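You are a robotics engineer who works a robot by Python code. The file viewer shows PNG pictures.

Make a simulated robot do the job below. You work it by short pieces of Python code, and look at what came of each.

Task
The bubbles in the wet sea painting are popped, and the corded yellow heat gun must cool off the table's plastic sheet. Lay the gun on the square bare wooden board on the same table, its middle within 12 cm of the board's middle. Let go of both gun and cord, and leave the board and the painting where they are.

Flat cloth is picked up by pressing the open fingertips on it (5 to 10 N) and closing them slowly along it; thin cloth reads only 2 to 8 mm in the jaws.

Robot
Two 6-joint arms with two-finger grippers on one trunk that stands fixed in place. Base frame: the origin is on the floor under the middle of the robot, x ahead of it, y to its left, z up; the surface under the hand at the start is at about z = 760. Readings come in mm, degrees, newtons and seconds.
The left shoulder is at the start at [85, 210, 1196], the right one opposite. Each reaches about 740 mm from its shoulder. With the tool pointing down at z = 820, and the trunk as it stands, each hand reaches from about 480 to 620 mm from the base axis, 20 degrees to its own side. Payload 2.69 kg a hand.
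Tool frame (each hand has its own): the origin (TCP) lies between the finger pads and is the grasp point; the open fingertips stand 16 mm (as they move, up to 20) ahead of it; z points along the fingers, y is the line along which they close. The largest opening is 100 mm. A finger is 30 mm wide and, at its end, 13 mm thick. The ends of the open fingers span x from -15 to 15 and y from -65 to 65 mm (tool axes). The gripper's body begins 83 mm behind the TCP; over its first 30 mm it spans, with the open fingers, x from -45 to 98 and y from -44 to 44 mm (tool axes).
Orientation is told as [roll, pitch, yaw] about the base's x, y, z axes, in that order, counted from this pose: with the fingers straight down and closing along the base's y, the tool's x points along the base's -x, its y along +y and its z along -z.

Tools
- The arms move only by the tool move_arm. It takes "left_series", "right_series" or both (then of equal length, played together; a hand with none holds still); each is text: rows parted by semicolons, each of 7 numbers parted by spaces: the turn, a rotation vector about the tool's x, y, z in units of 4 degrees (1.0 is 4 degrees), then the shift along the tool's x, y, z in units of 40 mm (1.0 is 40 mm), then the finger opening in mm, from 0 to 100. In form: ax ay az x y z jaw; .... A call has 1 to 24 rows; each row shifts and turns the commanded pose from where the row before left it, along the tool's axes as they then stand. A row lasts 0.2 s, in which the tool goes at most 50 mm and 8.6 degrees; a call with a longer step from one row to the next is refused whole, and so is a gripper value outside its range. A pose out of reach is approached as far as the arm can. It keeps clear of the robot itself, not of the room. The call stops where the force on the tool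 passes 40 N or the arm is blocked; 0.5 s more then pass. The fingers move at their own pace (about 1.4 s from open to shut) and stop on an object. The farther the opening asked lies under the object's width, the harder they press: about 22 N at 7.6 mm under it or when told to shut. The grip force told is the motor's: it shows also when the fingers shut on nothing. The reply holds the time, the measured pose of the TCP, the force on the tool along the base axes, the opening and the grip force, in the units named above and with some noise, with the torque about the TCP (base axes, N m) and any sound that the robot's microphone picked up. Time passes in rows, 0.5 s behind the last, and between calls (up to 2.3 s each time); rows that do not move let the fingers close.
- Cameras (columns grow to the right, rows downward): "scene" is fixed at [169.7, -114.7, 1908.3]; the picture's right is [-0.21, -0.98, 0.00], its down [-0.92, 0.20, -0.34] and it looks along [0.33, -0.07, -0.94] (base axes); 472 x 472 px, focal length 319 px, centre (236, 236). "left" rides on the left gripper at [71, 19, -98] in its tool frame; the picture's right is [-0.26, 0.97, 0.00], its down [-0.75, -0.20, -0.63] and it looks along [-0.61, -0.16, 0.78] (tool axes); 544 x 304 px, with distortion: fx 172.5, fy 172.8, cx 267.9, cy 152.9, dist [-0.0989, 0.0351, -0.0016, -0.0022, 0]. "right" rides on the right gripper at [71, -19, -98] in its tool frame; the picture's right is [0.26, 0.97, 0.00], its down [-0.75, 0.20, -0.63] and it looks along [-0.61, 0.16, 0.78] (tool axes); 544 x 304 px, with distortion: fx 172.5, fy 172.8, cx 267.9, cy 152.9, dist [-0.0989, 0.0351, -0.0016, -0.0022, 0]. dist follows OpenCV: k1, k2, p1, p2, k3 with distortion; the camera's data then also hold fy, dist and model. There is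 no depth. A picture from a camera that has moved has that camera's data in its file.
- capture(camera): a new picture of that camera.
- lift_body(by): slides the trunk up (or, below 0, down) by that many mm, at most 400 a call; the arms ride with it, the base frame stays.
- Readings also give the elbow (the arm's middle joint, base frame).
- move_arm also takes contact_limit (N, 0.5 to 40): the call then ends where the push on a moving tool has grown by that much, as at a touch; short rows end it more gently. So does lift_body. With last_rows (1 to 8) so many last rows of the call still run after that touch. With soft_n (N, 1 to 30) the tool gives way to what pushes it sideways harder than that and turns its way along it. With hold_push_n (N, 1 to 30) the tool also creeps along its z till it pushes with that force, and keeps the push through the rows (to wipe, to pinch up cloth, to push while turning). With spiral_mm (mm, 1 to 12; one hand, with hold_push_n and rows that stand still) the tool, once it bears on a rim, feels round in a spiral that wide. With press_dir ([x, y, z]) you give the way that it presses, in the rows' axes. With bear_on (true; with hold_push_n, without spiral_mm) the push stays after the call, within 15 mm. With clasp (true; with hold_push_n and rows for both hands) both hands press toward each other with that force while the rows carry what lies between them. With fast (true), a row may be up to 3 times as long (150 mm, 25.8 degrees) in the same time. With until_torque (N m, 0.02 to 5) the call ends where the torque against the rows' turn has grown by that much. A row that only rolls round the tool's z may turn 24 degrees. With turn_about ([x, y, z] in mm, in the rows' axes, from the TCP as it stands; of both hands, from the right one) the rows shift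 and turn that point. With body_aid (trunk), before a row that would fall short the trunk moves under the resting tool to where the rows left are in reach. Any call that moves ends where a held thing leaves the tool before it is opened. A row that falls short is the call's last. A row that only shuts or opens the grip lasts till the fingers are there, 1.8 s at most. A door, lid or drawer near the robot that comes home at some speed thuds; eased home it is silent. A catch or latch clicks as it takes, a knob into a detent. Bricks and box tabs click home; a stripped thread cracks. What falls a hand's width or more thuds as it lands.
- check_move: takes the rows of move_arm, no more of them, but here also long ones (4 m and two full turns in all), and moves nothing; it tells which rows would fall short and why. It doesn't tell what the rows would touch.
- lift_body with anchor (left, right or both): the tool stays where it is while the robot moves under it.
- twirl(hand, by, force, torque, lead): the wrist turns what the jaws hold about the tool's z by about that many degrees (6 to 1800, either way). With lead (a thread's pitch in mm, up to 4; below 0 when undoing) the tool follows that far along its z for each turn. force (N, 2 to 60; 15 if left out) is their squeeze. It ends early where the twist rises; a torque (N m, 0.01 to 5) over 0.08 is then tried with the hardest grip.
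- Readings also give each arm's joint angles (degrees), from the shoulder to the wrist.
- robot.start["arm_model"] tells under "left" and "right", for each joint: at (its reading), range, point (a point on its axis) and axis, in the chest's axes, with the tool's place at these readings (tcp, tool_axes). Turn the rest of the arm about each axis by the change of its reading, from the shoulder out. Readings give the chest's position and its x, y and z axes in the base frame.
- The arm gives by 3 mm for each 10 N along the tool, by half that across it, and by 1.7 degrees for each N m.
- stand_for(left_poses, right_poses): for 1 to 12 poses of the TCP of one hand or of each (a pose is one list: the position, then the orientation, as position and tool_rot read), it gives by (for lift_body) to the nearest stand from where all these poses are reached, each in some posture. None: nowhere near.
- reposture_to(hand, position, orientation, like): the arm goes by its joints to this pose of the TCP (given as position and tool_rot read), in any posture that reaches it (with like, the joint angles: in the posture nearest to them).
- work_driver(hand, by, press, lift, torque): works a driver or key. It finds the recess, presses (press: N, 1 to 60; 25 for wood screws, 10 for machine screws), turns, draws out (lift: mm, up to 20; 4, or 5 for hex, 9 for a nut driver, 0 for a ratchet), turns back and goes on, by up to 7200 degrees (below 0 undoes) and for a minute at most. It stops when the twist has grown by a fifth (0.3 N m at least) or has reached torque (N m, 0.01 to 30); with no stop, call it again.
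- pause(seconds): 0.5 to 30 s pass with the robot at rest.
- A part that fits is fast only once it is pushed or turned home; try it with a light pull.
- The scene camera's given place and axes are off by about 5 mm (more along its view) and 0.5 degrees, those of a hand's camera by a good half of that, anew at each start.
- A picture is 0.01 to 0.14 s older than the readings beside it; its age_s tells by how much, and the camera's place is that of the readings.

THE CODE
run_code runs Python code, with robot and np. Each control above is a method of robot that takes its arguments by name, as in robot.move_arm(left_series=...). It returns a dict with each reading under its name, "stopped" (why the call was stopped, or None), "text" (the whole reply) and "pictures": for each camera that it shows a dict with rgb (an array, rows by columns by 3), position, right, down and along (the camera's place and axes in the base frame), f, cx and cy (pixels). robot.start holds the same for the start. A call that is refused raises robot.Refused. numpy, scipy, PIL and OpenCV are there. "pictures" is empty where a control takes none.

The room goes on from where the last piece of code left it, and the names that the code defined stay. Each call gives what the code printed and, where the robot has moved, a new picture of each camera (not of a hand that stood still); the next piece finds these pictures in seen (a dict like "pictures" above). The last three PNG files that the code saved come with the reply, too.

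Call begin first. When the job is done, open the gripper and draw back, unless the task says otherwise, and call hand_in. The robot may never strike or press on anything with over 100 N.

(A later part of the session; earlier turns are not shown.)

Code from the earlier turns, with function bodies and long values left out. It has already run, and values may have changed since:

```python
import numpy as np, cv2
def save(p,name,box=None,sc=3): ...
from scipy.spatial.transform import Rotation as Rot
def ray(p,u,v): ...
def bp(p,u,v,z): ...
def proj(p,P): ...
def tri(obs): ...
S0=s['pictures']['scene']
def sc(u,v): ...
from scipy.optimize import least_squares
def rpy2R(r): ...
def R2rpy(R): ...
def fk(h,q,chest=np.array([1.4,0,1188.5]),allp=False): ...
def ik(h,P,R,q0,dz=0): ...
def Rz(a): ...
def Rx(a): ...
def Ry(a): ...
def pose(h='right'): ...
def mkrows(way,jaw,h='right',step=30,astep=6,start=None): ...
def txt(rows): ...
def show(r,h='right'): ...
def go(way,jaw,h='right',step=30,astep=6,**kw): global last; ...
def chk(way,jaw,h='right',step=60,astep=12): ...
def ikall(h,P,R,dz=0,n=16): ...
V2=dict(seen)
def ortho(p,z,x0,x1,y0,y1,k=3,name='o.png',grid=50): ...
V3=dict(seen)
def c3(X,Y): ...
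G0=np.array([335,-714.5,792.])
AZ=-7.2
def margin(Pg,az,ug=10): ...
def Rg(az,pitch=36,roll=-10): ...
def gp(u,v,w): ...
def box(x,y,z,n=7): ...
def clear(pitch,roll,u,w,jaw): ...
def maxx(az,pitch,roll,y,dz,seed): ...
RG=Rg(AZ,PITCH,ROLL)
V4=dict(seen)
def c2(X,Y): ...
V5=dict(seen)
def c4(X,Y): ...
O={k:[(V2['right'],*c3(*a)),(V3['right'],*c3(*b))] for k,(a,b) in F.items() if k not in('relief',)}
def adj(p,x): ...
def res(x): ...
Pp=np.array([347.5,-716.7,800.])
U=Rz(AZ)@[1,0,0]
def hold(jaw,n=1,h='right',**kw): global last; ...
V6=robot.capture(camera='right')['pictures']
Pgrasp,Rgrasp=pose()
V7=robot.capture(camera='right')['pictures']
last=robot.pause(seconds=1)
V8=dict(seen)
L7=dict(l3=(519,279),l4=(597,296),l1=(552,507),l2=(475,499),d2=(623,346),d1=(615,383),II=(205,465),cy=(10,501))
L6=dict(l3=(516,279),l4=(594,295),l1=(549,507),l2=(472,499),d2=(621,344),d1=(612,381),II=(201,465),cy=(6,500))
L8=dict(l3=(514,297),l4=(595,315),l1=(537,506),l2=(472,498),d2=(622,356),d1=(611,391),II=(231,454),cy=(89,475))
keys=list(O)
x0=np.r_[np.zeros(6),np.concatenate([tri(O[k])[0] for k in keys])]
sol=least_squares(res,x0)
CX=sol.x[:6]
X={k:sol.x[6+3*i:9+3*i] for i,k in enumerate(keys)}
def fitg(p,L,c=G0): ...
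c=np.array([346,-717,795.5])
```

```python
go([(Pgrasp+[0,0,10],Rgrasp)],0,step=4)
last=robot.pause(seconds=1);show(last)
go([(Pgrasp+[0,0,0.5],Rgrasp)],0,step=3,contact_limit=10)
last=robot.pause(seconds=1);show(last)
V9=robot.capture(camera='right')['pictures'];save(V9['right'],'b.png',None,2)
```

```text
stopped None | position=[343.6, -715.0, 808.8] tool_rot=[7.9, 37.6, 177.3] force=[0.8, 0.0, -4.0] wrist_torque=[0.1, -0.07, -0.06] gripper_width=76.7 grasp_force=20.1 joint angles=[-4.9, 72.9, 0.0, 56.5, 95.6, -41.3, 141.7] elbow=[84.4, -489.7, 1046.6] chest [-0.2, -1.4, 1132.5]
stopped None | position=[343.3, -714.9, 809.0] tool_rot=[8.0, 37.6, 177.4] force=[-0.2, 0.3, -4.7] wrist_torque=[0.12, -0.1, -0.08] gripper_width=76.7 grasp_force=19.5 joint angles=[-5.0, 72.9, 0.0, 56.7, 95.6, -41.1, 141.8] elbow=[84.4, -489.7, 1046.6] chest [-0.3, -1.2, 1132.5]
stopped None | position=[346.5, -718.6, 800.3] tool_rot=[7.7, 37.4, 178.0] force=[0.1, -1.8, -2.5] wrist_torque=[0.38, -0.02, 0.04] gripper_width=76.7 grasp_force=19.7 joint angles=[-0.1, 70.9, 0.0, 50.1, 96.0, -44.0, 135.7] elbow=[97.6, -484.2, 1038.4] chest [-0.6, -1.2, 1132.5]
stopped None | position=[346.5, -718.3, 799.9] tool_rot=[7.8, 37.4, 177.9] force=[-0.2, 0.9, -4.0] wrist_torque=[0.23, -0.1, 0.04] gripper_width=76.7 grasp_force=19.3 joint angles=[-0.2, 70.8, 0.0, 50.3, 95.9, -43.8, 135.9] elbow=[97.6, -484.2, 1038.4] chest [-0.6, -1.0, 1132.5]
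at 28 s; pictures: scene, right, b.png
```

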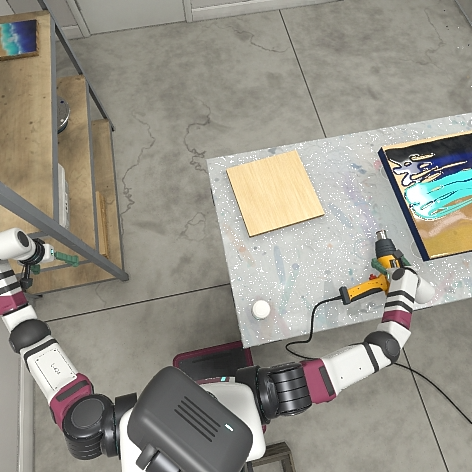

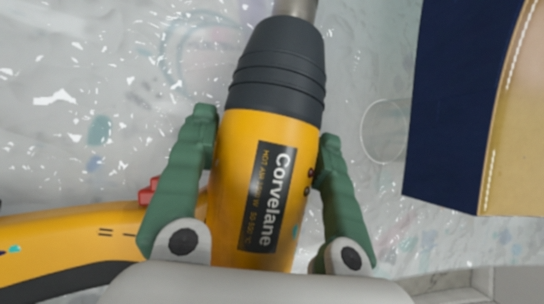

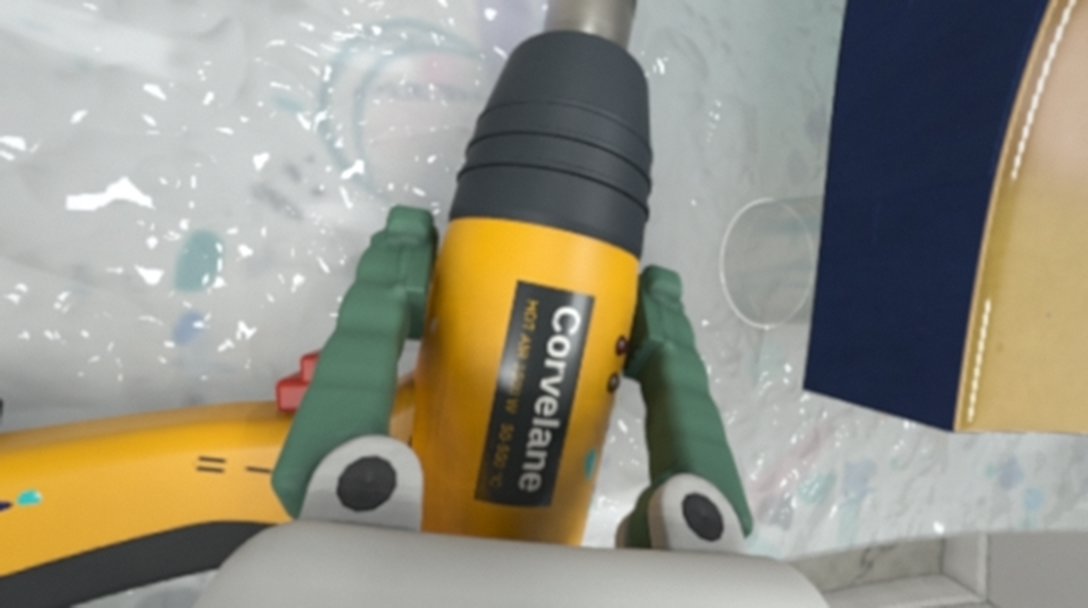

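```python
p=adj(V9['right'],CX);P,R=pose()
def toolpt(p,u,v,xp=15):
    o=R.T@(p['position']-P);d=R.T@ray(p,u,v);return o+d*(xp-o[0])/d[0]
for uv in [(388,212),(430,212),(370,240),(345,280),(330,330),(305,385),(275,470),(406,337),(426,337),(404,345),(395,420),(405,292),(428,292)]: print(uv,toolpt(p,*c2(*uv)))
# barrel radius profile from silhouettes: distance of edge rays from the axis
def prof(p,A,Ud):
    im=cv2.resize(p['rgb'],None,fx=4,fy=4,interpolation=cv2.INTER_CUBIC).astype(float)
    yel=(im[...,0]-im[...,2])/(im.sum(2)+30)
    out=[]
    for u in range(-100,31,10):
        C=A+Ud*u;view=C-p['position'];view-=Ud*(view@Ud);dist=np.linalg.norm(view);view/=dist;side=np.cross(Ud,view);row=[u]
        for sg in (1,-1):
            rs=np.arange(25,50,.1);vals=[]
            for r in rs:
                Q=C+r*(sg*side*np.sqrt(1-(r/dist)**2)-view*r/dist);uv=(proj(p,Q)+.5)*4-.5
                vals.append(yel[int(np.clip(round(uv[1]),0,1215)),int(np.clip(round(uv[0]),0,2175))])
            vals=np.array(vals);k=np.argmax(vals<0.5*vals[:40].mean());row.append(round(rs[k],1) if k else None)
        out.append(row)
    return out
A0=np.array([335,-714.8,797.5])
for nm,V in (('V3',V3),('V4',V4),('V5',V5),('V6',V6)): print(nm,[(a,float(b) if b else None,float(c) if c else None) for a,b,c in prof(adj(V['right'],CX),A0,U)])
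```

```text
(388, 212) [ 15.  -56.2   8. ]
(430, 212) [ 15.  -43.4  15. ]
(370, 240) [ 15.  -55.2 -11.3]
(345, 280) [ 15.  -54.1 -31.7]
(330, 330) [ 15.  -50.2 -49.2]
(305, 385) [ 15.  -48.5 -63.7]
(275, 470) [ 15.  -45.6 -79.5]
(406, 337) [ 15.  -34.3 -47. ]
(426, 337) [ 15.  -30.1 -45.8]
(404, 345) [ 15.  -34.1 -49.4]
(395, 420) [ 15.  -30.6 -67.7]
(405, 292) [ 15.  -38.9 -31.6]
(428, 292) [ 15.  -33.4 -29.8]
V3 [(-100, 35.4, 35.2), (-90, 36.5, 35.9), (-80, None, 36.0), (-70, None, 35.8), (-60, None, 36.2), (-50, None, 29.8), (-40, None, 36.0), (-30, 42.5, 37.3), (-20, 35.8, 36.9), (-10, 35.6, 35.8), (0, 35.0, 36.0), (10, 35.8, 36.2), (20, 35.0, 35.3), (30, 34.7, 34.0)]
V4 [(-100, 29.8, 35.1), (-90, 36.5, 35.4), (-80, None, 35.3), (-70, None, 35.2), (-60, None, 32.3), (-50, None, 36.8), (-40, None, 27.4), (-30, 44.6, 35.3), (-20, 36.8, 35.5), (-10, 36.2, 35.6), (0, 36.4, 35.8), (10, 36.2, 35.6), (20, 35.7, 35.0), (30, 34.6, 33.6)]
V5 [(-100, 26.5, 35.7), (-90, 26.5, 35.8), (-80, 27.6, 35.9), (-70, 32.8, 35.9), (-60, None, 33.7), (-50, None, 35.9), (-40, None, 27.9), (-30, 45.4, 35.5), (-20, 36.7, 35.5), (-10, 36.6, 35.5), (0, 36.3, 35.1), (10, 36.3, 35.7), (20, 35.8, 35.3), (30, 34.5, 34.1)]
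V6 [(-100, 49.2, 37.1), (-90, 35.6, 37.5), (-80, 26.8, 29.3), (-70, 26.7, 36.7), (-60, 27.5, 36.2), (-50, 34.4, 32.9), (-40, 38.9, 32.1), (-30, 42.1, 35.4), (-20, 35.6, 36.1), (-10, 36.3, 36.2), (0, 36.7, 34.6), (10, 36.9, 38.5), (20, 36.4, 36.2), (30, 35.0, 34.8)]
at 28 s; pictures: none, as the robot has not moved
```

```python
def toolcam(p_raw):
    # camera in tool frame (nominal mount + fitted error)
    q=dict(p_raw)
    return q
pr=V9['right'];P9,R9=pose()
pt=dict(pr)
for k in ('right','down','along'): pt[k]=R9.T@pr[k]
pt['position']=R9.T@(pr['position']-P9);print(pt['position'])
for cx in (np.zeros(6),CX):
    pc=adj(pt,cx);print('cam',pc['position'])
    # symmetric pairs: left finger pixel, right finger pixel (V5, open 100)
    for nm,a,b in [('rear top',(394,410),(938,532)),('rear bottom',(392,514),(888,603)),('front top',(404,290),(938,420))]:
        a=c4(*a);b=c4(*b)
        f=lambda x: np.r_[proj(pc,[x[0],-x[1],x[2]])-a,proj(pc,x)-b]
        r=least_squares(f,[0,50,0]);print(nm,r.x,r.fun)
    for b in [(938,420),(938,532),(888,603),(884,490),(965,393)]:
        d=ray(pc,*c4(*b));print(b,pc['position']+d*(50-pc['position'][1])/d[1])
save(V9['right'],'a.png',(150,80,370,230),5)
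save(V5['right'],'b.png',(150,80,370,230),5)
```

```text
[ 69.4 -19.  -99.1]
cam [ 69.4 -19.  -99.1]
rear top [  5.3  42.5 -21.7] [-0.3  1.4  0.3 -1.6]
rear bottom [-13.2  42.2 -23. ] [-0.   0.1  0.  -0.1]
front top [ 9.3 49.2  5.1] [-0.2  0.8  0.2 -0.9]
(938, 420) [ 8.  50.   5.9]
(938, 532) [ -3.5  50.  -13. ]
(888, 603) [-23.9  50.  -13.2]
(884, 490) [-13.8  50.    9.4]
(965, 393) [16.5 50.   3. ]
cam [  75.   -20.2 -102.3]
rear top [  9.   43.6 -23.4] [-0.3  1.4  0.3 -1.6]
rear bottom [ -9.7  43.1 -25. ] [-0.   0.1  0.  -0.1]
front top [13.3 50.2  3.5] [-0.2  0.7  0.2 -0.8]
(938, 420) [13.  50.   2.8]
(938, 532) [  1.5  50.  -16.2]
(888, 603) [-18.9  50.  -16.7]
(884, 490) [-8.9 50.   6.1]
(965, 393) [21.5 50.   0. ]
at 28 s; pictures: a.png, b.png
```

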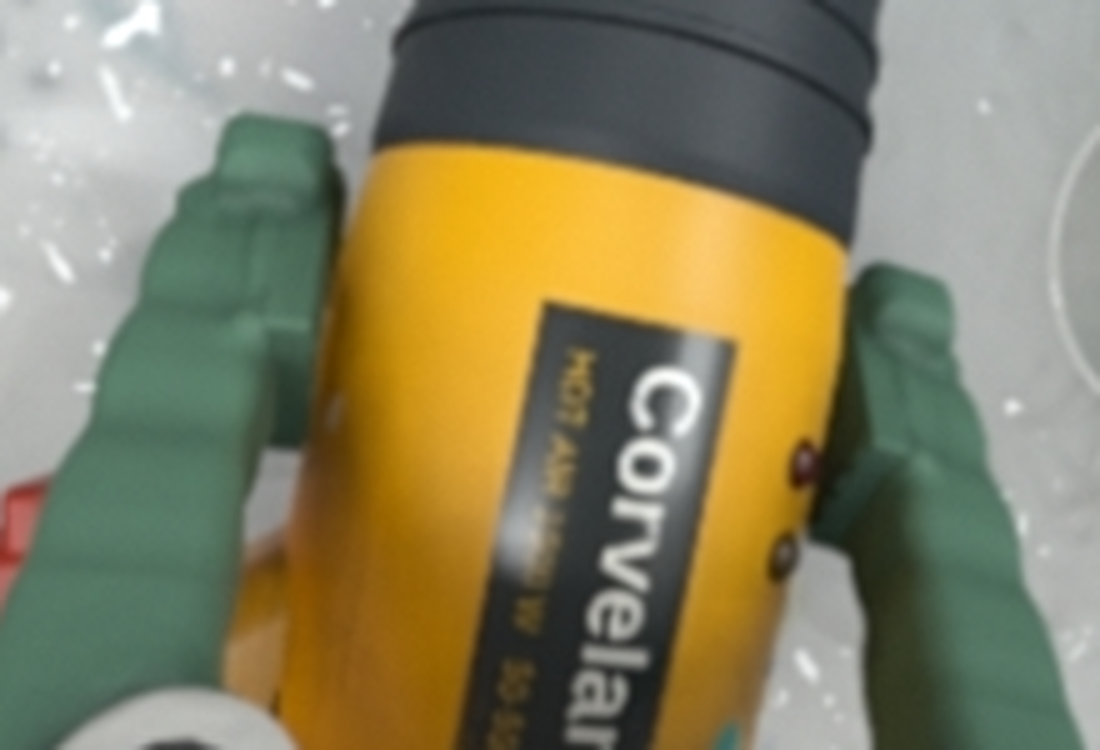

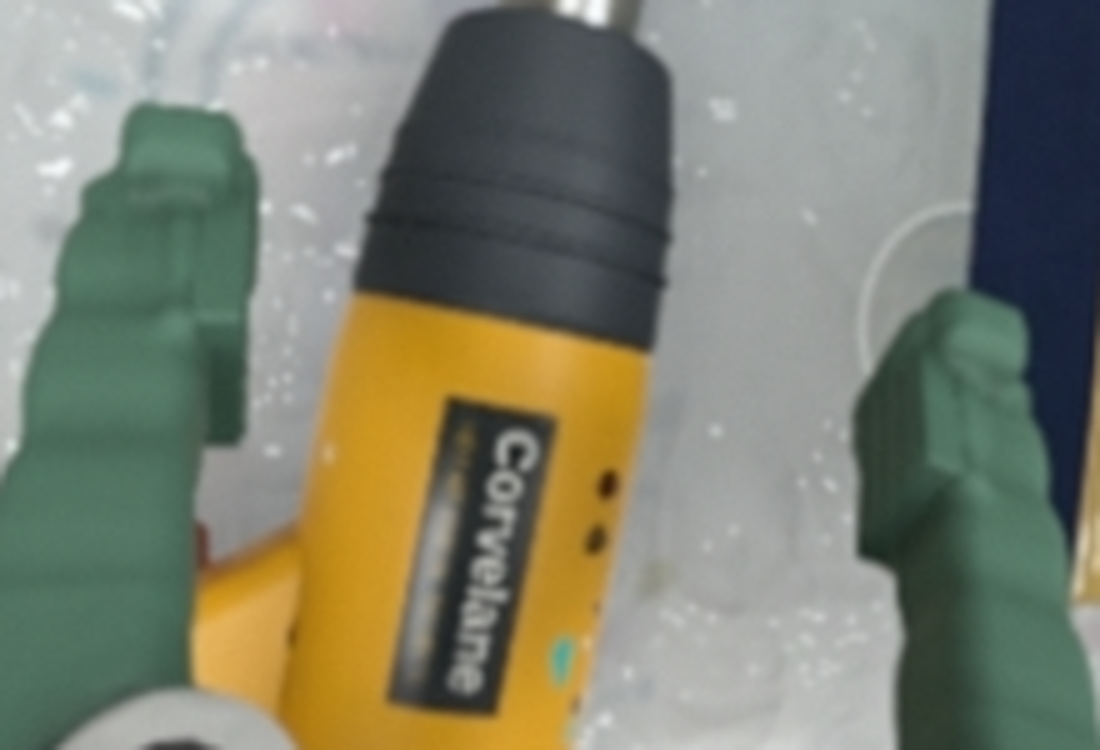

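```python
hold(84)
P,R=pose()
Pp2=np.array([338.3,-716.3,800.5])
go([(Pp2,RG)],84,step=2,contact_limit=2.5)
V10=robot.capture(camera='right')['pictures'];save(V10['right'],'a.png',(110,60,390,260),4)
```

```text
stopped None | position=[348.0, -720.2, 798.7] tool_rot=[9.2, 37.7, 179.0] force=[1.3, -0.7, -0.5] wrist_torque=[0.0, -0.01, -0.01] gripper_width=84.1 grasp_force=0.0 joint angles=[0.2, 70.3, 0.0, 49.8, 95.1, -43.1, 135.0] elbow=[96.9, -483.1, 1034.3] chest [-0.8, 0.1, 1133.3]
stopped None | position=[338.6, -716.0, 801.2] tool_rot=[8.5, 37.8, 178.2] force=[2.3, 0.6, -0.5] wrist_torque=[-0.01, 0.02, -0.08] gripper_width=84.1 grasp_force=0.4 joint angles=[-4.2, 71.7, 0.0, 54.2, 96.8, -41.0, 137.9] elbow=[84.8, -487.6, 1042.5] chest [-0.9, 0.1, 1133.3]
at 31 s; pictures: scene, right, a.png
```

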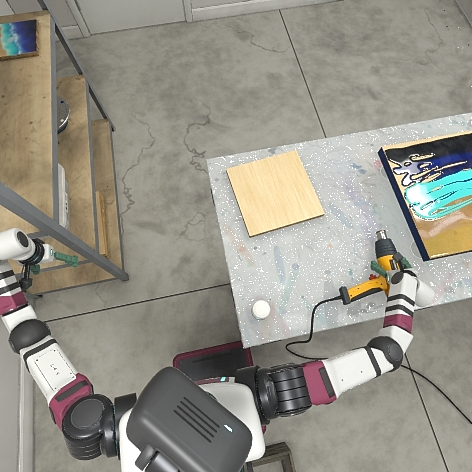

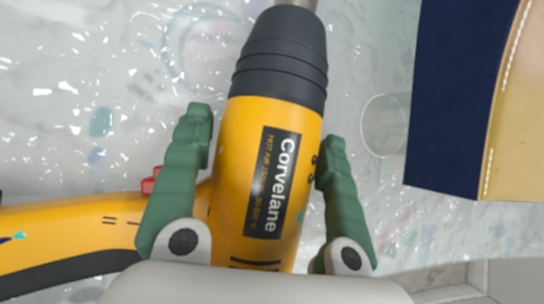

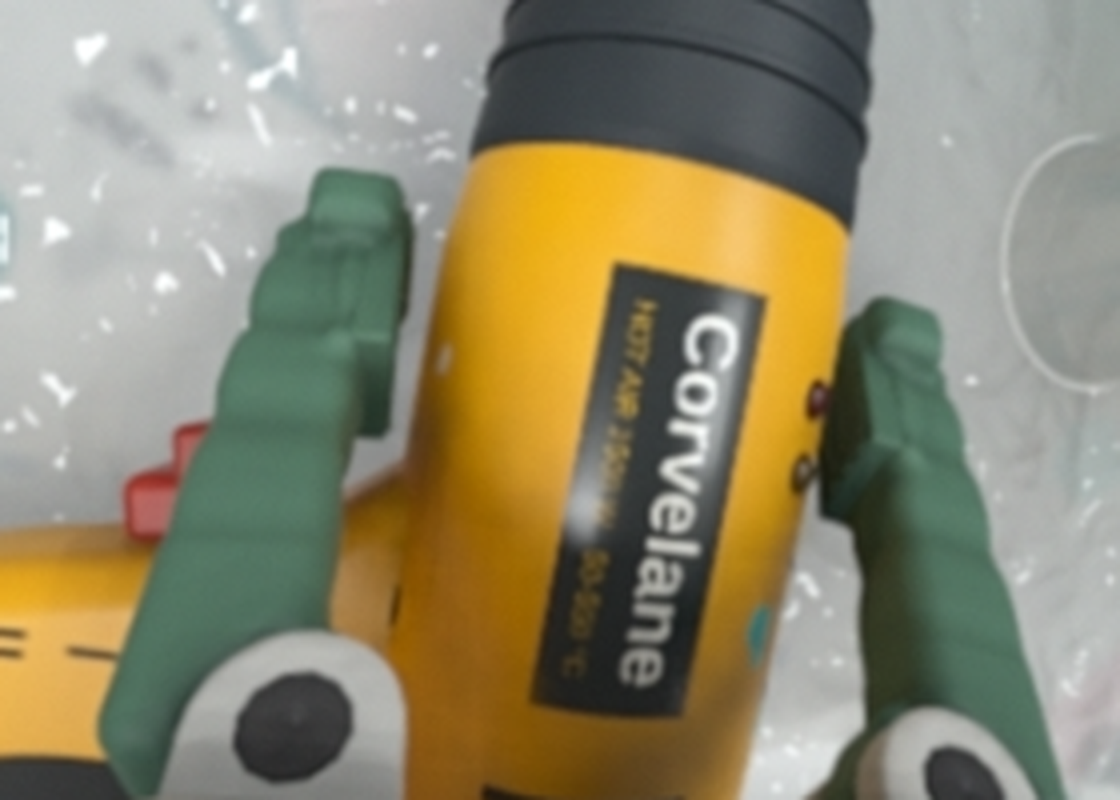

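```python
P,R=pose()
go([(P+U*2.2+[0,-0.3,0],R)],84,step=2)
hold(0);hold(0,3)
Pgrasp,Rgrasp=pose()
V11=robot.capture(camera='right')['pictures']
def arc(th):  # TCP offset when gun pivots nose-up by th about its rear lower edge
    t=np.radians(th);a,b=98.,44.
    return U*(a*np.cos(t)-b*np.sin(t)-a)*0.5+np.array([0,0,a*np.sin(t)+b*np.cos(t)-b])
way=[(Pgrasp+arc(t),Rgrasp) for t in (10,20,30)]
r=chk(way+[(Pgrasp+arc(38)+[0,0,25],Rgrasp)],0)
go(way,0,step=6)
last=robot.pause(seconds=1);show(last)
V12=robot.capture(camera='right')['pictures'];save(V12['right'],'b.png',None,2)
```

```text
stopped None | position=[341.9, -716.4, 799.1] tool_rot=[8.4, 37.8, 178.2] force=[-0.6, 0.8, -0.2] wrist_torque=[0.02, 0.01, 0.01] gripper_width=84.1 grasp_force=0.0 joint angles=[-3.3, 71.4, 0.0, 53.6, 96.3, -41.5, 137.8] elbow=[85.9, -485.0, 1041.7] chest [-0.8, 0.1, 1133.3]
stopped None | position=[341.4, -716.5, 798.9] tool_rot=[8.5, 37.7, 178.2] force=[0.5, 0.4, 1.2] wrist_torque=[-0.05, 0.12, -0.13] gripper_width=76.9 grasp_force=21.6 joint angles=[-3.4, 71.4, 0.0, 53.7, 96.1, -41.4, 137.9] elbow=[86.3, -485.0, 1038.7] chest [-1.0, 0.2, 1133.3]
stopped None | position=[341.6, -716.4, 799.0] tool_rot=[8.6, 37.8, 178.2] force=[-1.0, -0.8, 1.0] wrist_torque=[0.45, 0.07, 0.28] gripper_width=76.9 grasp_force=21.1 joint angles=[-3.4, 71.4, 0.0, 53.7, 96.2, -41.4, 137.8] elbow=[86.3, -485.0, 1038.7] chest [-0.9, 0.2, 1133.3]
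every row is in reach
stopped None | position=[323.4, -713.4, 845.3] tool_rot=[8.6, 37.7, 178.0] force=[0.1, 0.5, -6.1] wrist_torque=[-0.21, -0.17, -0.04] gripper_width=76.2 grasp_force=19.8 joint angles=[-19.1, 82.9, 0.0, 67.5, 106.7, -34.0, 145.6] elbow=[51.1, -499.7, 1096.0] chest [0.0, -0.7, 1133.5]
stopped None | position=[323.4, -713.5, 845.1] tool_rot=[8.6, 37.7, 178.0] force=[-0.1, 0.2, -6.0] wrist_torque=[-0.19, -0.23, -0.04] gripper_width=76.2 grasp_force=19.7 joint angles=[-19.0, 82.9, 0.0, 67.4, 106.7, -34.1, 145.5] elbow=[52.5, -495.7, 1096.9] chest [0.1, -0.8, 1133.5]
at 38 s; pictures: scene, right, b.png
```

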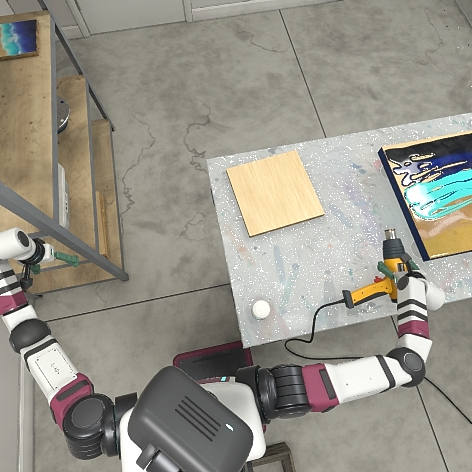

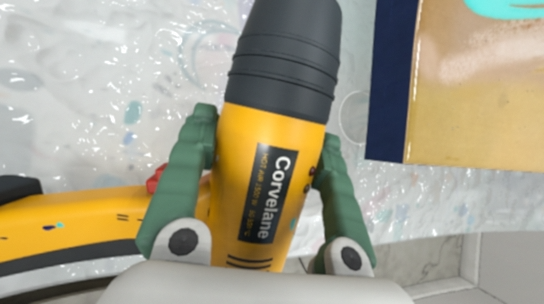

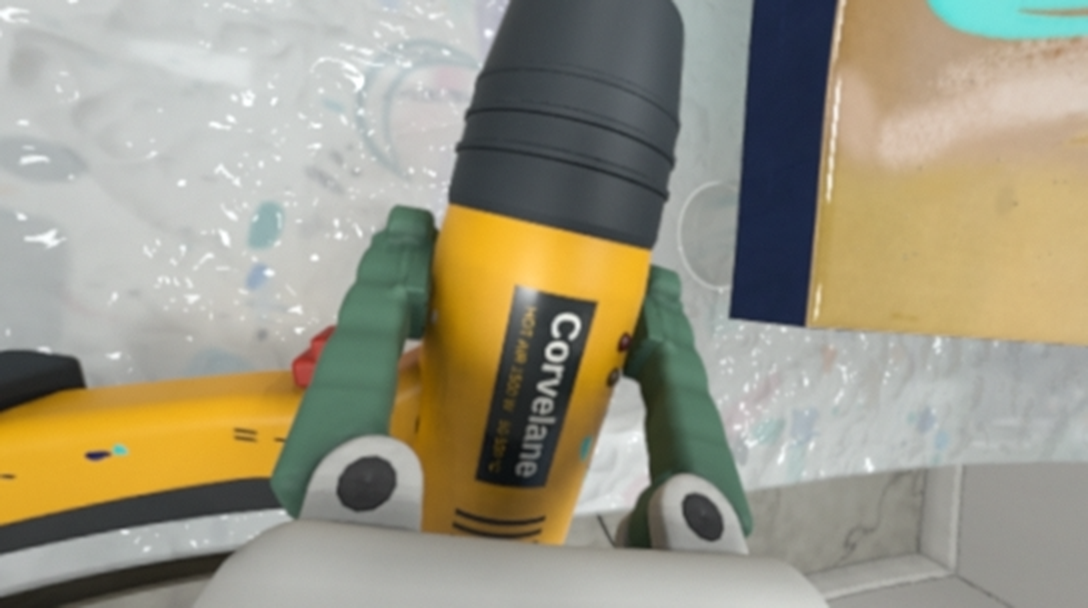

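```python
L12=dict(l3=(514,285),l4=(598,302),l1=(545,488),l2=(476,481),d2=(625,342),d1=(614,378),II=(245,434),cy=(120,450))
print(fitg(V12['right'],L12,c))
P,R=pose()
way=[(P+[18,0,20],R)]
r=chk(way,0)
go(way,0,step=6)
last=robot.pause(seconds=1.5);show(last)
V13=robot.capture(camera='right')['pictures'];save(V13['right'],'b.png',None,2)
```

```text
(array([ -3.5, -14.8,   2.8, -14.9,   3.2,  52.7]), np.float64(0.9037385614111599))
every row is in reach
stopped None | position=[342.2, -714.8, 863.8] tool_rot=[8.5, 37.5, 178.0] force=[-0.7, 0.1, -7.2] wrist_torque=[-0.28, -0.16, 0.13] gripper_width=76.2 grasp_force=19.4 joint angles=[-15.2, 84.0, 0.0, 67.1, 103.6, -37.5, 148.9] elbow=[62.0, -497.9, 1101.6] chest [-0.1, -0.8, 1133.5]
stopped None | position=[342.3, -714.7, 863.6] tool_rot=[8.4, 37.5, 178.0] force=[-1.4, -0.4, -7.3] wrist_torque=[-0.27, -0.16, 0.2] gripper_width=76.2 grasp_force=19.4 joint angles=[-15.2, 84.0, 0.0, 67.1, 103.5, -37.6, 148.9] elbow=[62.0, -497.9, 1101.6] chest [0.0, -0.7, 1133.5]
at 41 s; pictures: scene, right, b.png
```

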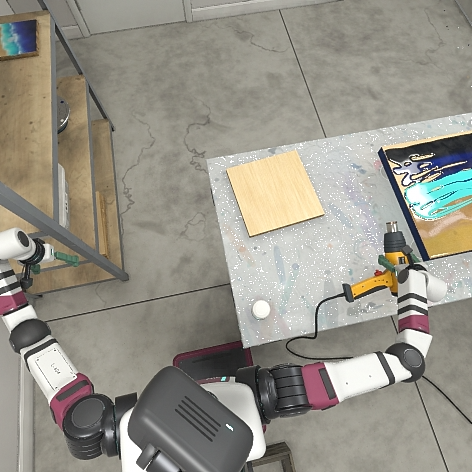

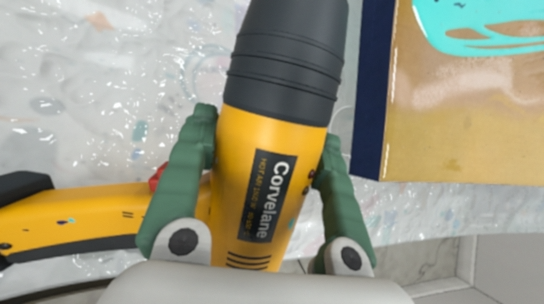

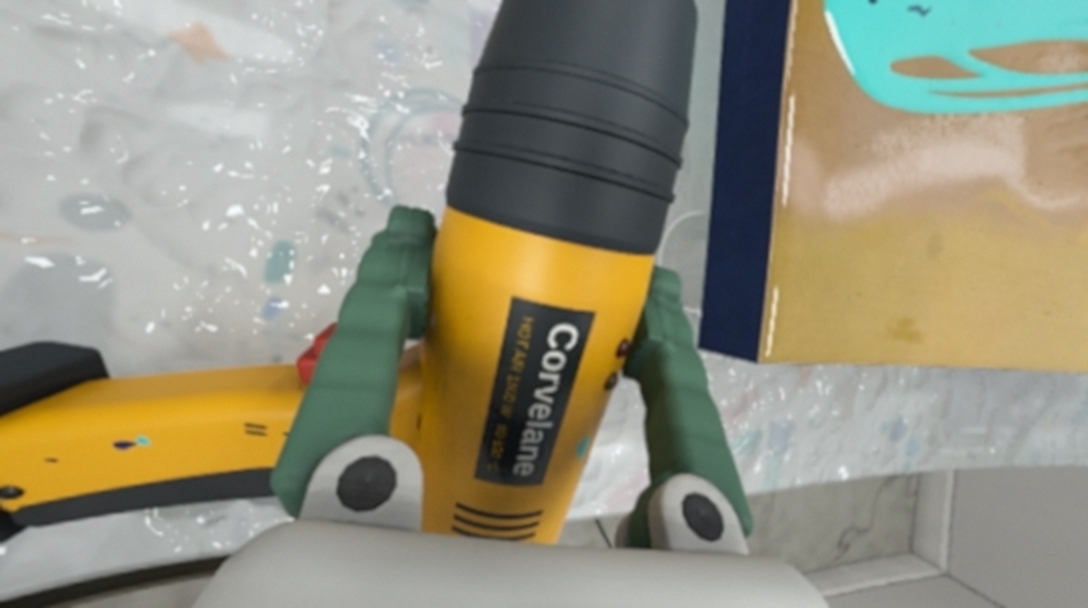

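```python
L13=dict(l3=(512,297),l4=(595,313),l1=(541,486),l2=(473,479),d2=(623,348),d1=(611,381),II=(255,429),cy=(144,441),screw2=(9,492))
print(fitg(V13['right'],L13,c))
way=[(np.array([410,-690,895]),Rg(-7,38,-7)),(np.array([490,-630,900]),Rg(-6,38,-7))]
q=np.array(last['right_joint angles'])
for P1,R1,dz in [(*way[0],-55),(*way[1],-55),((560,-560,900),Rg(-4,38,-7),-55),((560,-560,900),Rg(-4,38,-7),-130),((560,-560,900),Rg(-4,38,-7),-190),((620,-480,900),Rg(0,38,-7),-190),((660,-435,890),Rg(3,38,-7),-190),((700,-425,818),Rg(3,38,-7),-190)]:
    q,e=ik('right',np.array(P1,float),R1,q,dz);print(P1,dz,q.round(),round(e,1))
r=chk(way,0,step=25)
if 'every row' in r['text']:
    go(way,0,step=10)
    last=robot.pause(seconds=.6);show(last)
    V14=robot.capture(camera='right')['pictures'];save(V14['right'],'b.png',None,2)
```

```text
(array([ -4.3, -18.1,   3.2,   2.7,   0.8,  72.5]), np.float64(0.7389044736621599))
[ 410 -690  895] -55 [ -1.  80.   0.  70.  84. -47. 163.] 0.0
[ 490 -630  900] -55 [ 16.  67.   0.  72.  62. -60. 172.] 2.8
(560, -560, 900) -55 [ 31.  53.   0.  68.  47. -68. 172.] 9.4
(560, -560, 900) -130 [ 39.  59.   0.  69.  50. -78. 172.] 16.2
(560, -560, 900) -190 [ 46.  62.   0.  68.  51. -85. 172.] 15.3
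(620, -480, 900) -190 [ 56.  48.   0.  65.  38. -88. 172.] 14.0
(660, -435, 890) -190 [ 60.  40.   0.  61.  31. -86. 172.] 3.6
(700, -425, 818) -190 [ 65.  33.   0.  36.  26. -66. 166.] 0.0
right hand would fall short: row 9 (row 9: joint 6 at its end (1 is at the shoulder); short by 21.0 mm and 0.0 degrees; another posture of the arm reaches the last pose; with body_aid the robot looks for a place from which the rows are in reach)
at 41 s; pictures: scene
```

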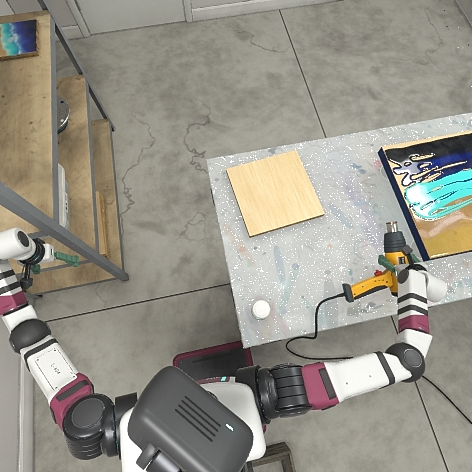

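```python
q=np.array(last['right_joint angles'])
for P1,dz in [((430,-700,890),-55),((520,-640,890),-55),((590,-560,890),-55),((590,-560,890),-130),((620,-520,890),-130),((640,-470,885),-130),((660,-440,875),-130),((660,-440,875),-190),((680,-430,850),-190),((700,-425,818),-190)]:
    out=[]
    for az,pi in [(-5,38),(0,38),(5,38),(10,38),(5,30)]:
        q1,e=ik('right',np.array(P1,float),Rg(az,pi,-7),[45,50,0,50,40,-70,160],dz);out.append((az,pi,int(q1[3]),int(q1[6]),round(e)))
    print(P1,dz,out)
```

```text
(430, -700, 890) -55 [(-5, 38, 56, 150, 0), (0, 38, 49, 139, 0), (5, 38, 37, 125, 0), (10, 38, 24, 112, 5), (5, 30, 24, 122, 1)]
(520, -640, 890) -55 [(-5, 38, 56, 160, 0), (0, 38, 51, 151, 0), (5, 38, 44, 140, 0), (10, 38, 29, 124, 0), (5, 30, 22, 132, 0)]
(590, -560, 890) -55 [(-5, 38, 59, 170, 0), (0, 38, 56, 163, 0), (5, 38, 53, 155, 0), (10, 38, 48, 146, 0), (5, 30, 39, 150, 0)]
(590, -560, 890) -130 [(-5, 38, 62, 171, 3), (0, 38, 62, 166, 0), (5, 38, 59, 159, 0), (10, 38, 55, 151, 0), (5, 30, 46, 154, 0)]
(620, -520, 890) -130 [(-5, 38, 57, 171, 9), (0, 38, 61, 169, 0), (5, 38, 59, 163, 0), (10, 38, 55, 155, 0), (5, 30, 45, 158, 0)]
(640, -470, 885) -130 [(-5, 38, 53, 171, 23), (0, 38, 61, 171, 8), (5, 38, 64, 168, 0), (10, 38, 62, 162, 0), (5, 30, 51, 164, 0)]
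(660, -440, 875) -130 [(-5, 38, 46, 171, 26), (0, 38, 56, 171, 10), (5, 38, 60, 169, 0), (10, 38, 59, 163, 0), (5, 30, 46, 165, 0)]
(660, -440, 875) -190 [(-5, 38, 46, 171, 26), (0, 38, 56, 171, 11), (5, 38, 61, 170, 0), (10, 38, 59, 164, 0), (5, 30, 46, 165, 0)]
(680, -430, 850) -190 [(-5, 38, 37, 171, 20), (0, 38, 50, 171, 5), (5, 38, 52, 167, 0), (10, 38, 50, 161, 0), (5, 30, 28, 162, 0)]
(700, -425, 818) -190 [(-5, 38, 21, 171, 8), (0, 38, 36, 169, 0), (5, 38, 34, 162, 0), (10, 38, 29, 154, 0), (5, 30, 17, 160, 12)]
at 41 s; pictures: none, as the robot has not moved
```

```python
way=[(np.array([420,-700,890]),Rg(-5,38,-7)),(np.array([500,-640,892]),Rg(1,38,-7))]
r=chk(way,0,step=25)
if 'every row' in r['text']:
    go(way,0,step=10)
    last=robot.pause(seconds=.6);show(last)
    V14=robot.capture(camera='right')['pictures'];save(V14['right'],'b.png',None,2)
```

```text
every row is in reach
stopped None | position=[498.6, -639.6, 893.1] tool_rot=[9.1, 37.3, -172.4] force=[-2.1, -1.3, -6.1] wrist_torque=[-0.29, 0.04, 0.76] gripper_width=76.2 grasp_force=19.7 joint angles=[22.6, 65.9, 0.0, 61.2, 68.7, -61.1, 154.3] elbow=[174.7, -466.8, 1042.5] chest [0.1, -0.6, 1133.5]
stopped None | position=[498.3, -639.8, 893.1] tool_rot=[9.1, 37.3, -172.4] force=[-2.8, -0.4, -6.3] wrist_torque=[-0.29, 0.05, 0.76] gripper_width=76.2 grasp_force=19.8 joint angles=[22.6, 65.9, 0.0, 61.2, 68.7, -61.1, 154.3] elbow=[174.7, -466.8, 1042.5] chest [-0.1, -0.7, 1133.5]
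at 46 s; pictures: scene, right, b.png
```

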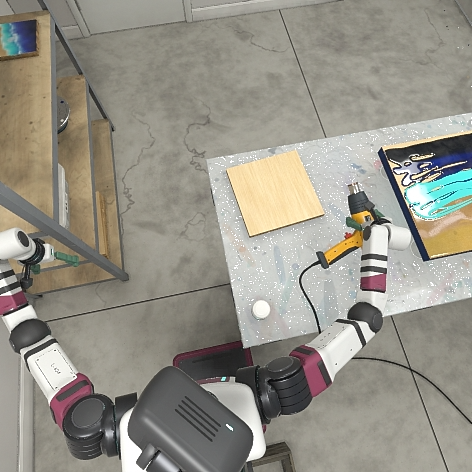

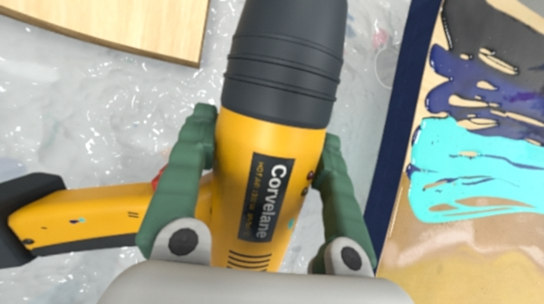

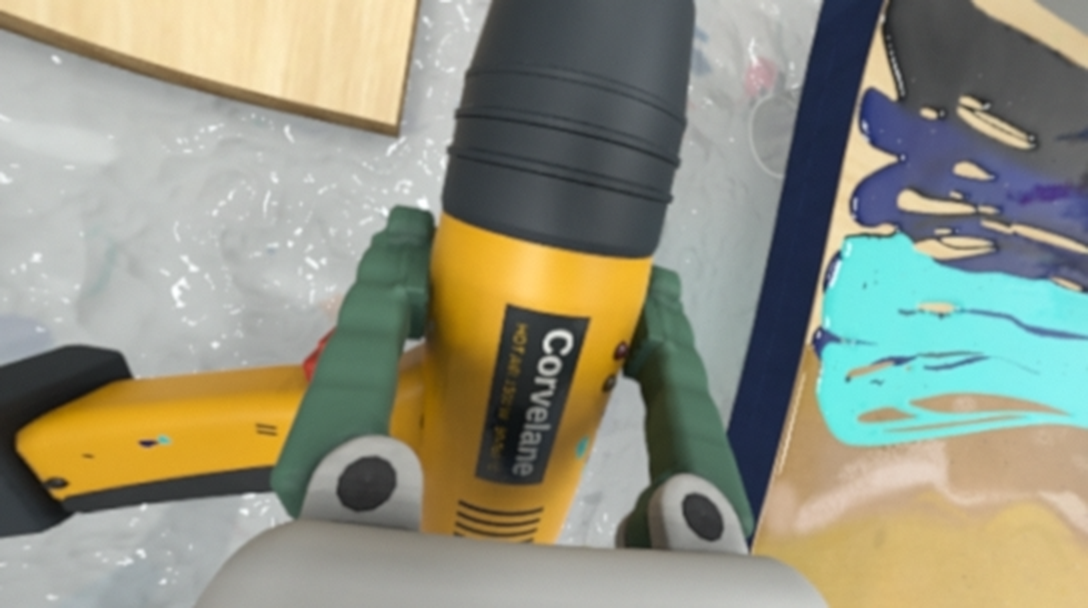

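```python
V14=dict(seen)
L14=dict(l3=(506,304),l4=(590,318),l1=(541,486),l2=(472,479),d2=(621,351),d1=(609,382),II=(266,429),cy=(163,440),screw2=(57,484))
def fitg(p,L,c=c):
    p=adj(p,CX);P,R=pose();R0_=R@RG.T
    x0=np.r_[np.degrees(Rot.from_matrix(R0_).as_rotvec()),P-c]
    f=lambda x: np.concatenate([proj(p,Rot.from_rotvec(np.radians(x[:3])).apply(X[k]-c)+c+x[3:])-c2(*L[k]) for k in L])
    r=least_squares(f,x0);Rr=Rot.from_rotvec(np.radians(r.x[:3])).as_matrix()
    T=lambda u,v,w: Rr@(A0+Rz(AZ)@np.array([u,v,w])-c)+c+r.x[3:]
    print('roll,pitch,az',Rot.from_matrix(Rr@Rz(AZ)).as_euler('xyz',degrees=True),'err',np.abs(r.fun).max().round(1),'origin in tool',R.T@(T(0,0,0)-P))
    print('noz',T(137,0,0),'rear low',T(-108,0,-35),'foot rear low',T(-113,188,-38),'foot front low',T(-56,190,-38))
    return T
T=fitg(V14['right'],L14)
p=adj(V14['right'],CX)
print('board corner',tri([(p,*c2(399,126)),(adj(V2['right'],CX),*c3(494,559)),(V14['scene'],*sc(538,455))]))
print('bottom corner',bp(p,*c2(398,136),759))
save(V14['scene'],'a.png',(220,140,472,472),4)
save(S0,'b.png',(220,140,472,472),3)
```

```text
roll,pitch,az [ -4.9 -20.4   7.9] err 1.5 origin in tool [-3.2 -1.  -3.8]
noz [ 620.6 -621.2  941.8] rear low [ 405.6 -654.   823.7] foot rear low [ 381.9 -468.4  804.1] foot front low [ 434.6 -459.1  823.8]
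board corner (array([ 587.9, -554.7,  777. ]), [[-2.2, -3.5], [0.1, -1.3], [0.8, -0.1]])
bottom corner [ 584.4 -555.9  759. ]
at 46 s; pictures: a.png, b.png
```

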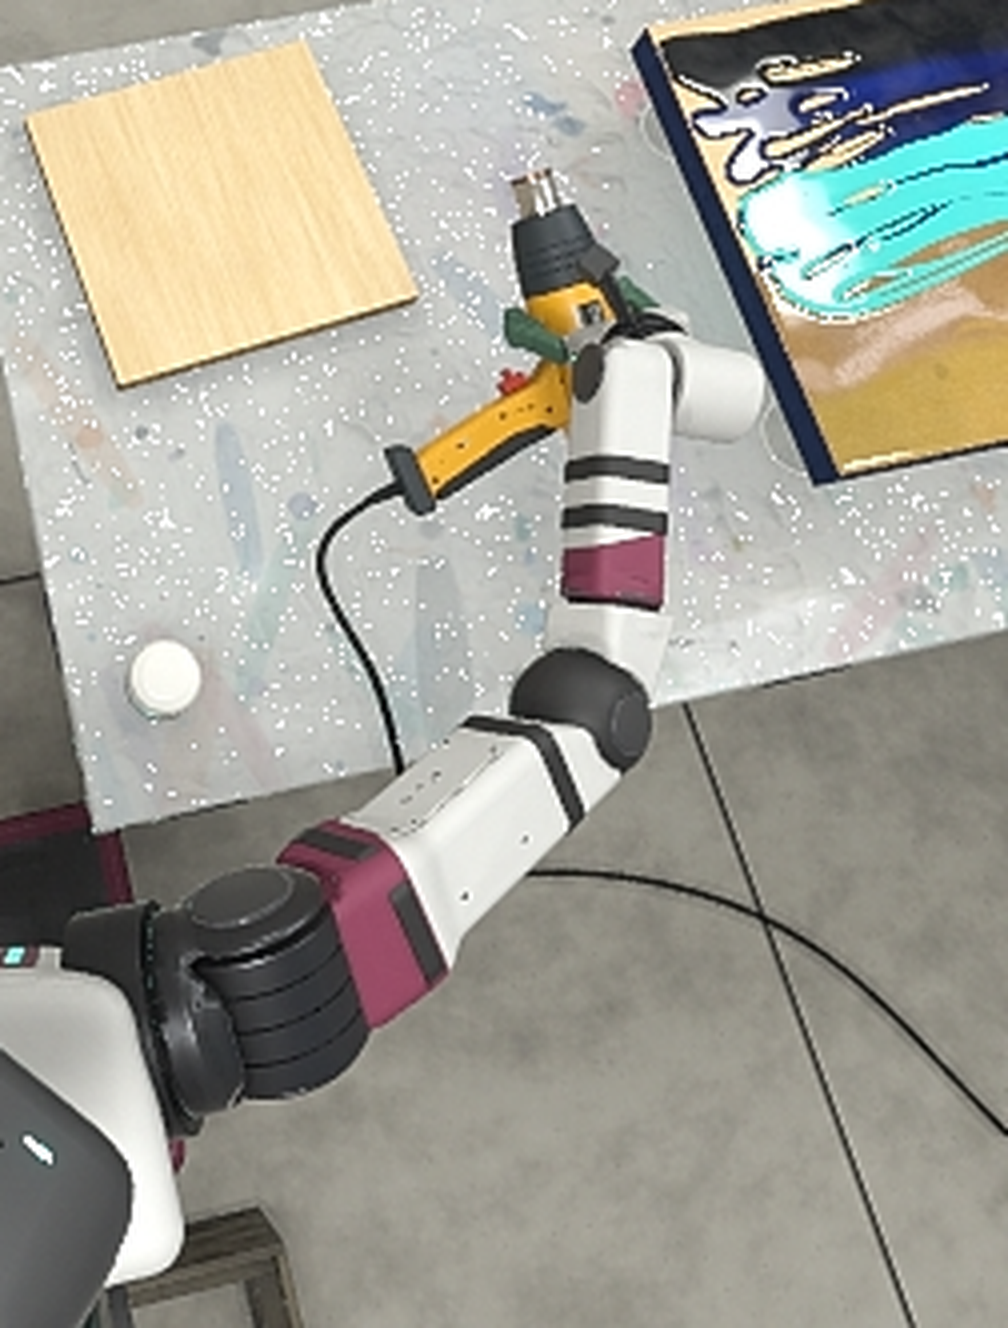

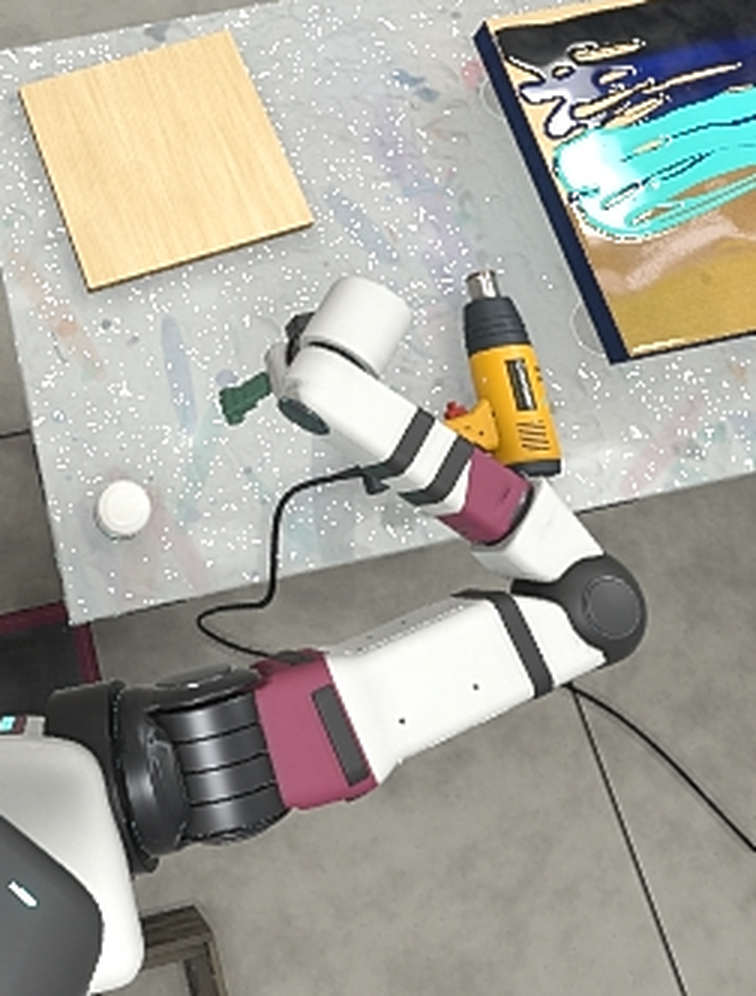

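```python
q=np.array(last['right_joint angles'])
for P1,dz,az in [((520,-625,930),-55,2),((570,-580,935),-55,5),((610,-530,935),-55,7),((640,-480,935),-55,8),((670,-440,935),-55,8),((690,-430,935),-55,6),((700,-425,935),-55,6),((700,-425,935),-100,6),((700,-425,900),-100,6),((700,-425,860),-150,5),((700,-425,820),-190,4)]:
    q,e=ik('right',np.array(P1,float),Rg(az,38,-7),q,dz);print(P1,dz,q.round(),round(e,1))
way=[(np.array([520,-625,930]),Rg(2,38,-7)),(np.array([575,-575,935]),Rg(5,38,-7))]
r=chk(way,0,step=25)
if 'every row' in r['text']:
    go(way,0,step=8)
    last=robot.pause(seconds=.6);show(last)
    V15=robot.capture(camera='right')['pictures'];save(V15['right'],'b.png',None,2)
```

```text
(520, -625, 930) -55 [ 28.  66.   0.  62.  66. -66. 158.] 0.0
(570, -580, 935) -55 [ 38.  58.   0.  59.  56. -71. 157.] 0.0
(610, -530, 935) -55 [ 44.  50.   0.  58.  48. -72. 159.] 0.0
(640, -480, 935) -55 [ 48.  43.   0.  59.  40. -74. 162.] 0.0
(670, -440, 935) -55 [ 54.  37.   0.  53.  34. -72. 163.] 0.0
(690, -430, 935) -55 [ 60.  34.   0.  41.  30. -67. 163.] 0.0
(700, -425, 935) -55 [ 65.  33.   0.  31.  29. -63. 160.] 0.0
(700, -425, 935) -100 [ 68.  34.   0.  35.  28. -70. 162.] 0.0
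(700, -425, 900) -100 [ 66.  33.   0.  33.  29. -65. 161.] 0.0
(700, -425, 860) -150 [ 66.  33.   0.  35.  28. -66. 163.] 0.0
(700, -425, 820) -190 [ 65.  33.   0.  35.  27. -67. 164.] 0.0
every row is in reach
stopped None | position=[576.7, -573.6, 934.4] tool_rot=[8.9, 37.9, -170.2] force=[-2.0, 0.0, -7.4] wrist_torque=[-0.32, -0.06, 0.6] gripper_width=76.2 grasp_force=19.2 joint angles=[39.1, 56.6, 0.0, 59.8, 54.1, -70.7, 158.9] elbow=[242.9, -431.2, 1043.5] chest [0.5, -0.4, 1133.5]
stopped None | position=[576.5, -573.8, 934.3] tool_rot=[8.9, 37.9, -170.2] force=[-1.5, -1.1, -6.7] wrist_torque=[-0.32, -0.07, 0.61] gripper_width=76.2 grasp_force=20.5 joint angles=[39.0, 56.6, 0.0, 59.8, 54.1, -70.7, 158.9] elbow=[242.9, -431.2, 1043.5] chest [0.3, -0.5, 1133.5]
at 50 s; pictures: scene, right, b.png
```

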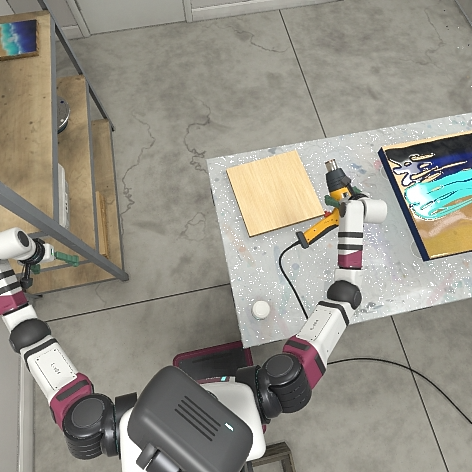

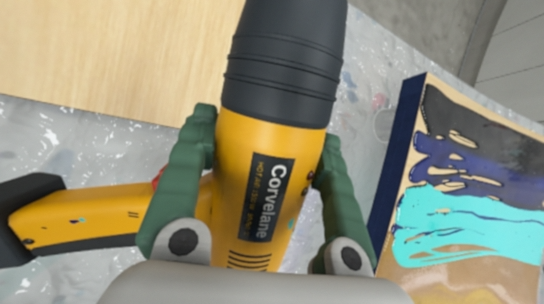

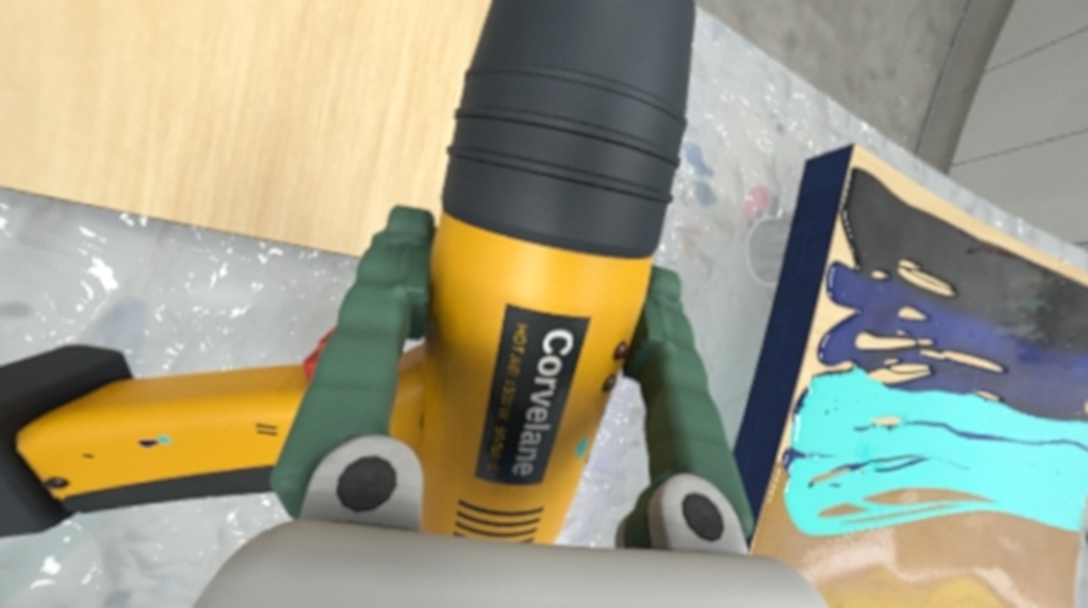

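```python
way=[(np.array([640,-505,938]),Rg(6,38,-7)),(np.array([690,-440,938]),Rg(4,38,-7))]
r=chk(way,0,step=25)
if 'every row' in r['text']:
    go(way,0,step=8)
    last=robot.pause(seconds=.6);show(last)
    V16=robot.capture(camera='right')['pictures'];save(V16['right'],'b.png',None,2)
    S=robot.capture(camera='scene')['pictures']['scene'];save(S,'a.png',(200,120,440,400),4)
```

```text
every row is in reach
stopped None | position=[692.4, -442.2, 940.4] tool_rot=[9.2, 37.9, -170.4] force=[-1.4, -0.9, -6.6] wrist_torque=[-0.36, -0.06, 0.58] gripper_width=76.2 grasp_force=20.0 joint angles=[62.2, 34.5, 0.0, 37.8, 28.6, -65.8, 163.2] elbow=[343.2, -320.2, 1070.9] chest [1.6, -0.5, 1133.3]
stopped None | position=[692.2, -442.6, 940.3] tool_rot=[9.0, 37.9, -170.5] force=[-2.4, 0.1, -6.6] wrist_torque=[-0.34, -0.09, 0.59] gripper_width=76.2 grasp_force=20.4 joint angles=[62.2, 34.5, 0.0, 37.8, 28.7, -65.8, 163.2] elbow=[344.0, -322.2, 1067.4] chest [1.5, -0.9, 1133.3]
at 56 s; pictures: scene, right, b.png, a.png
```

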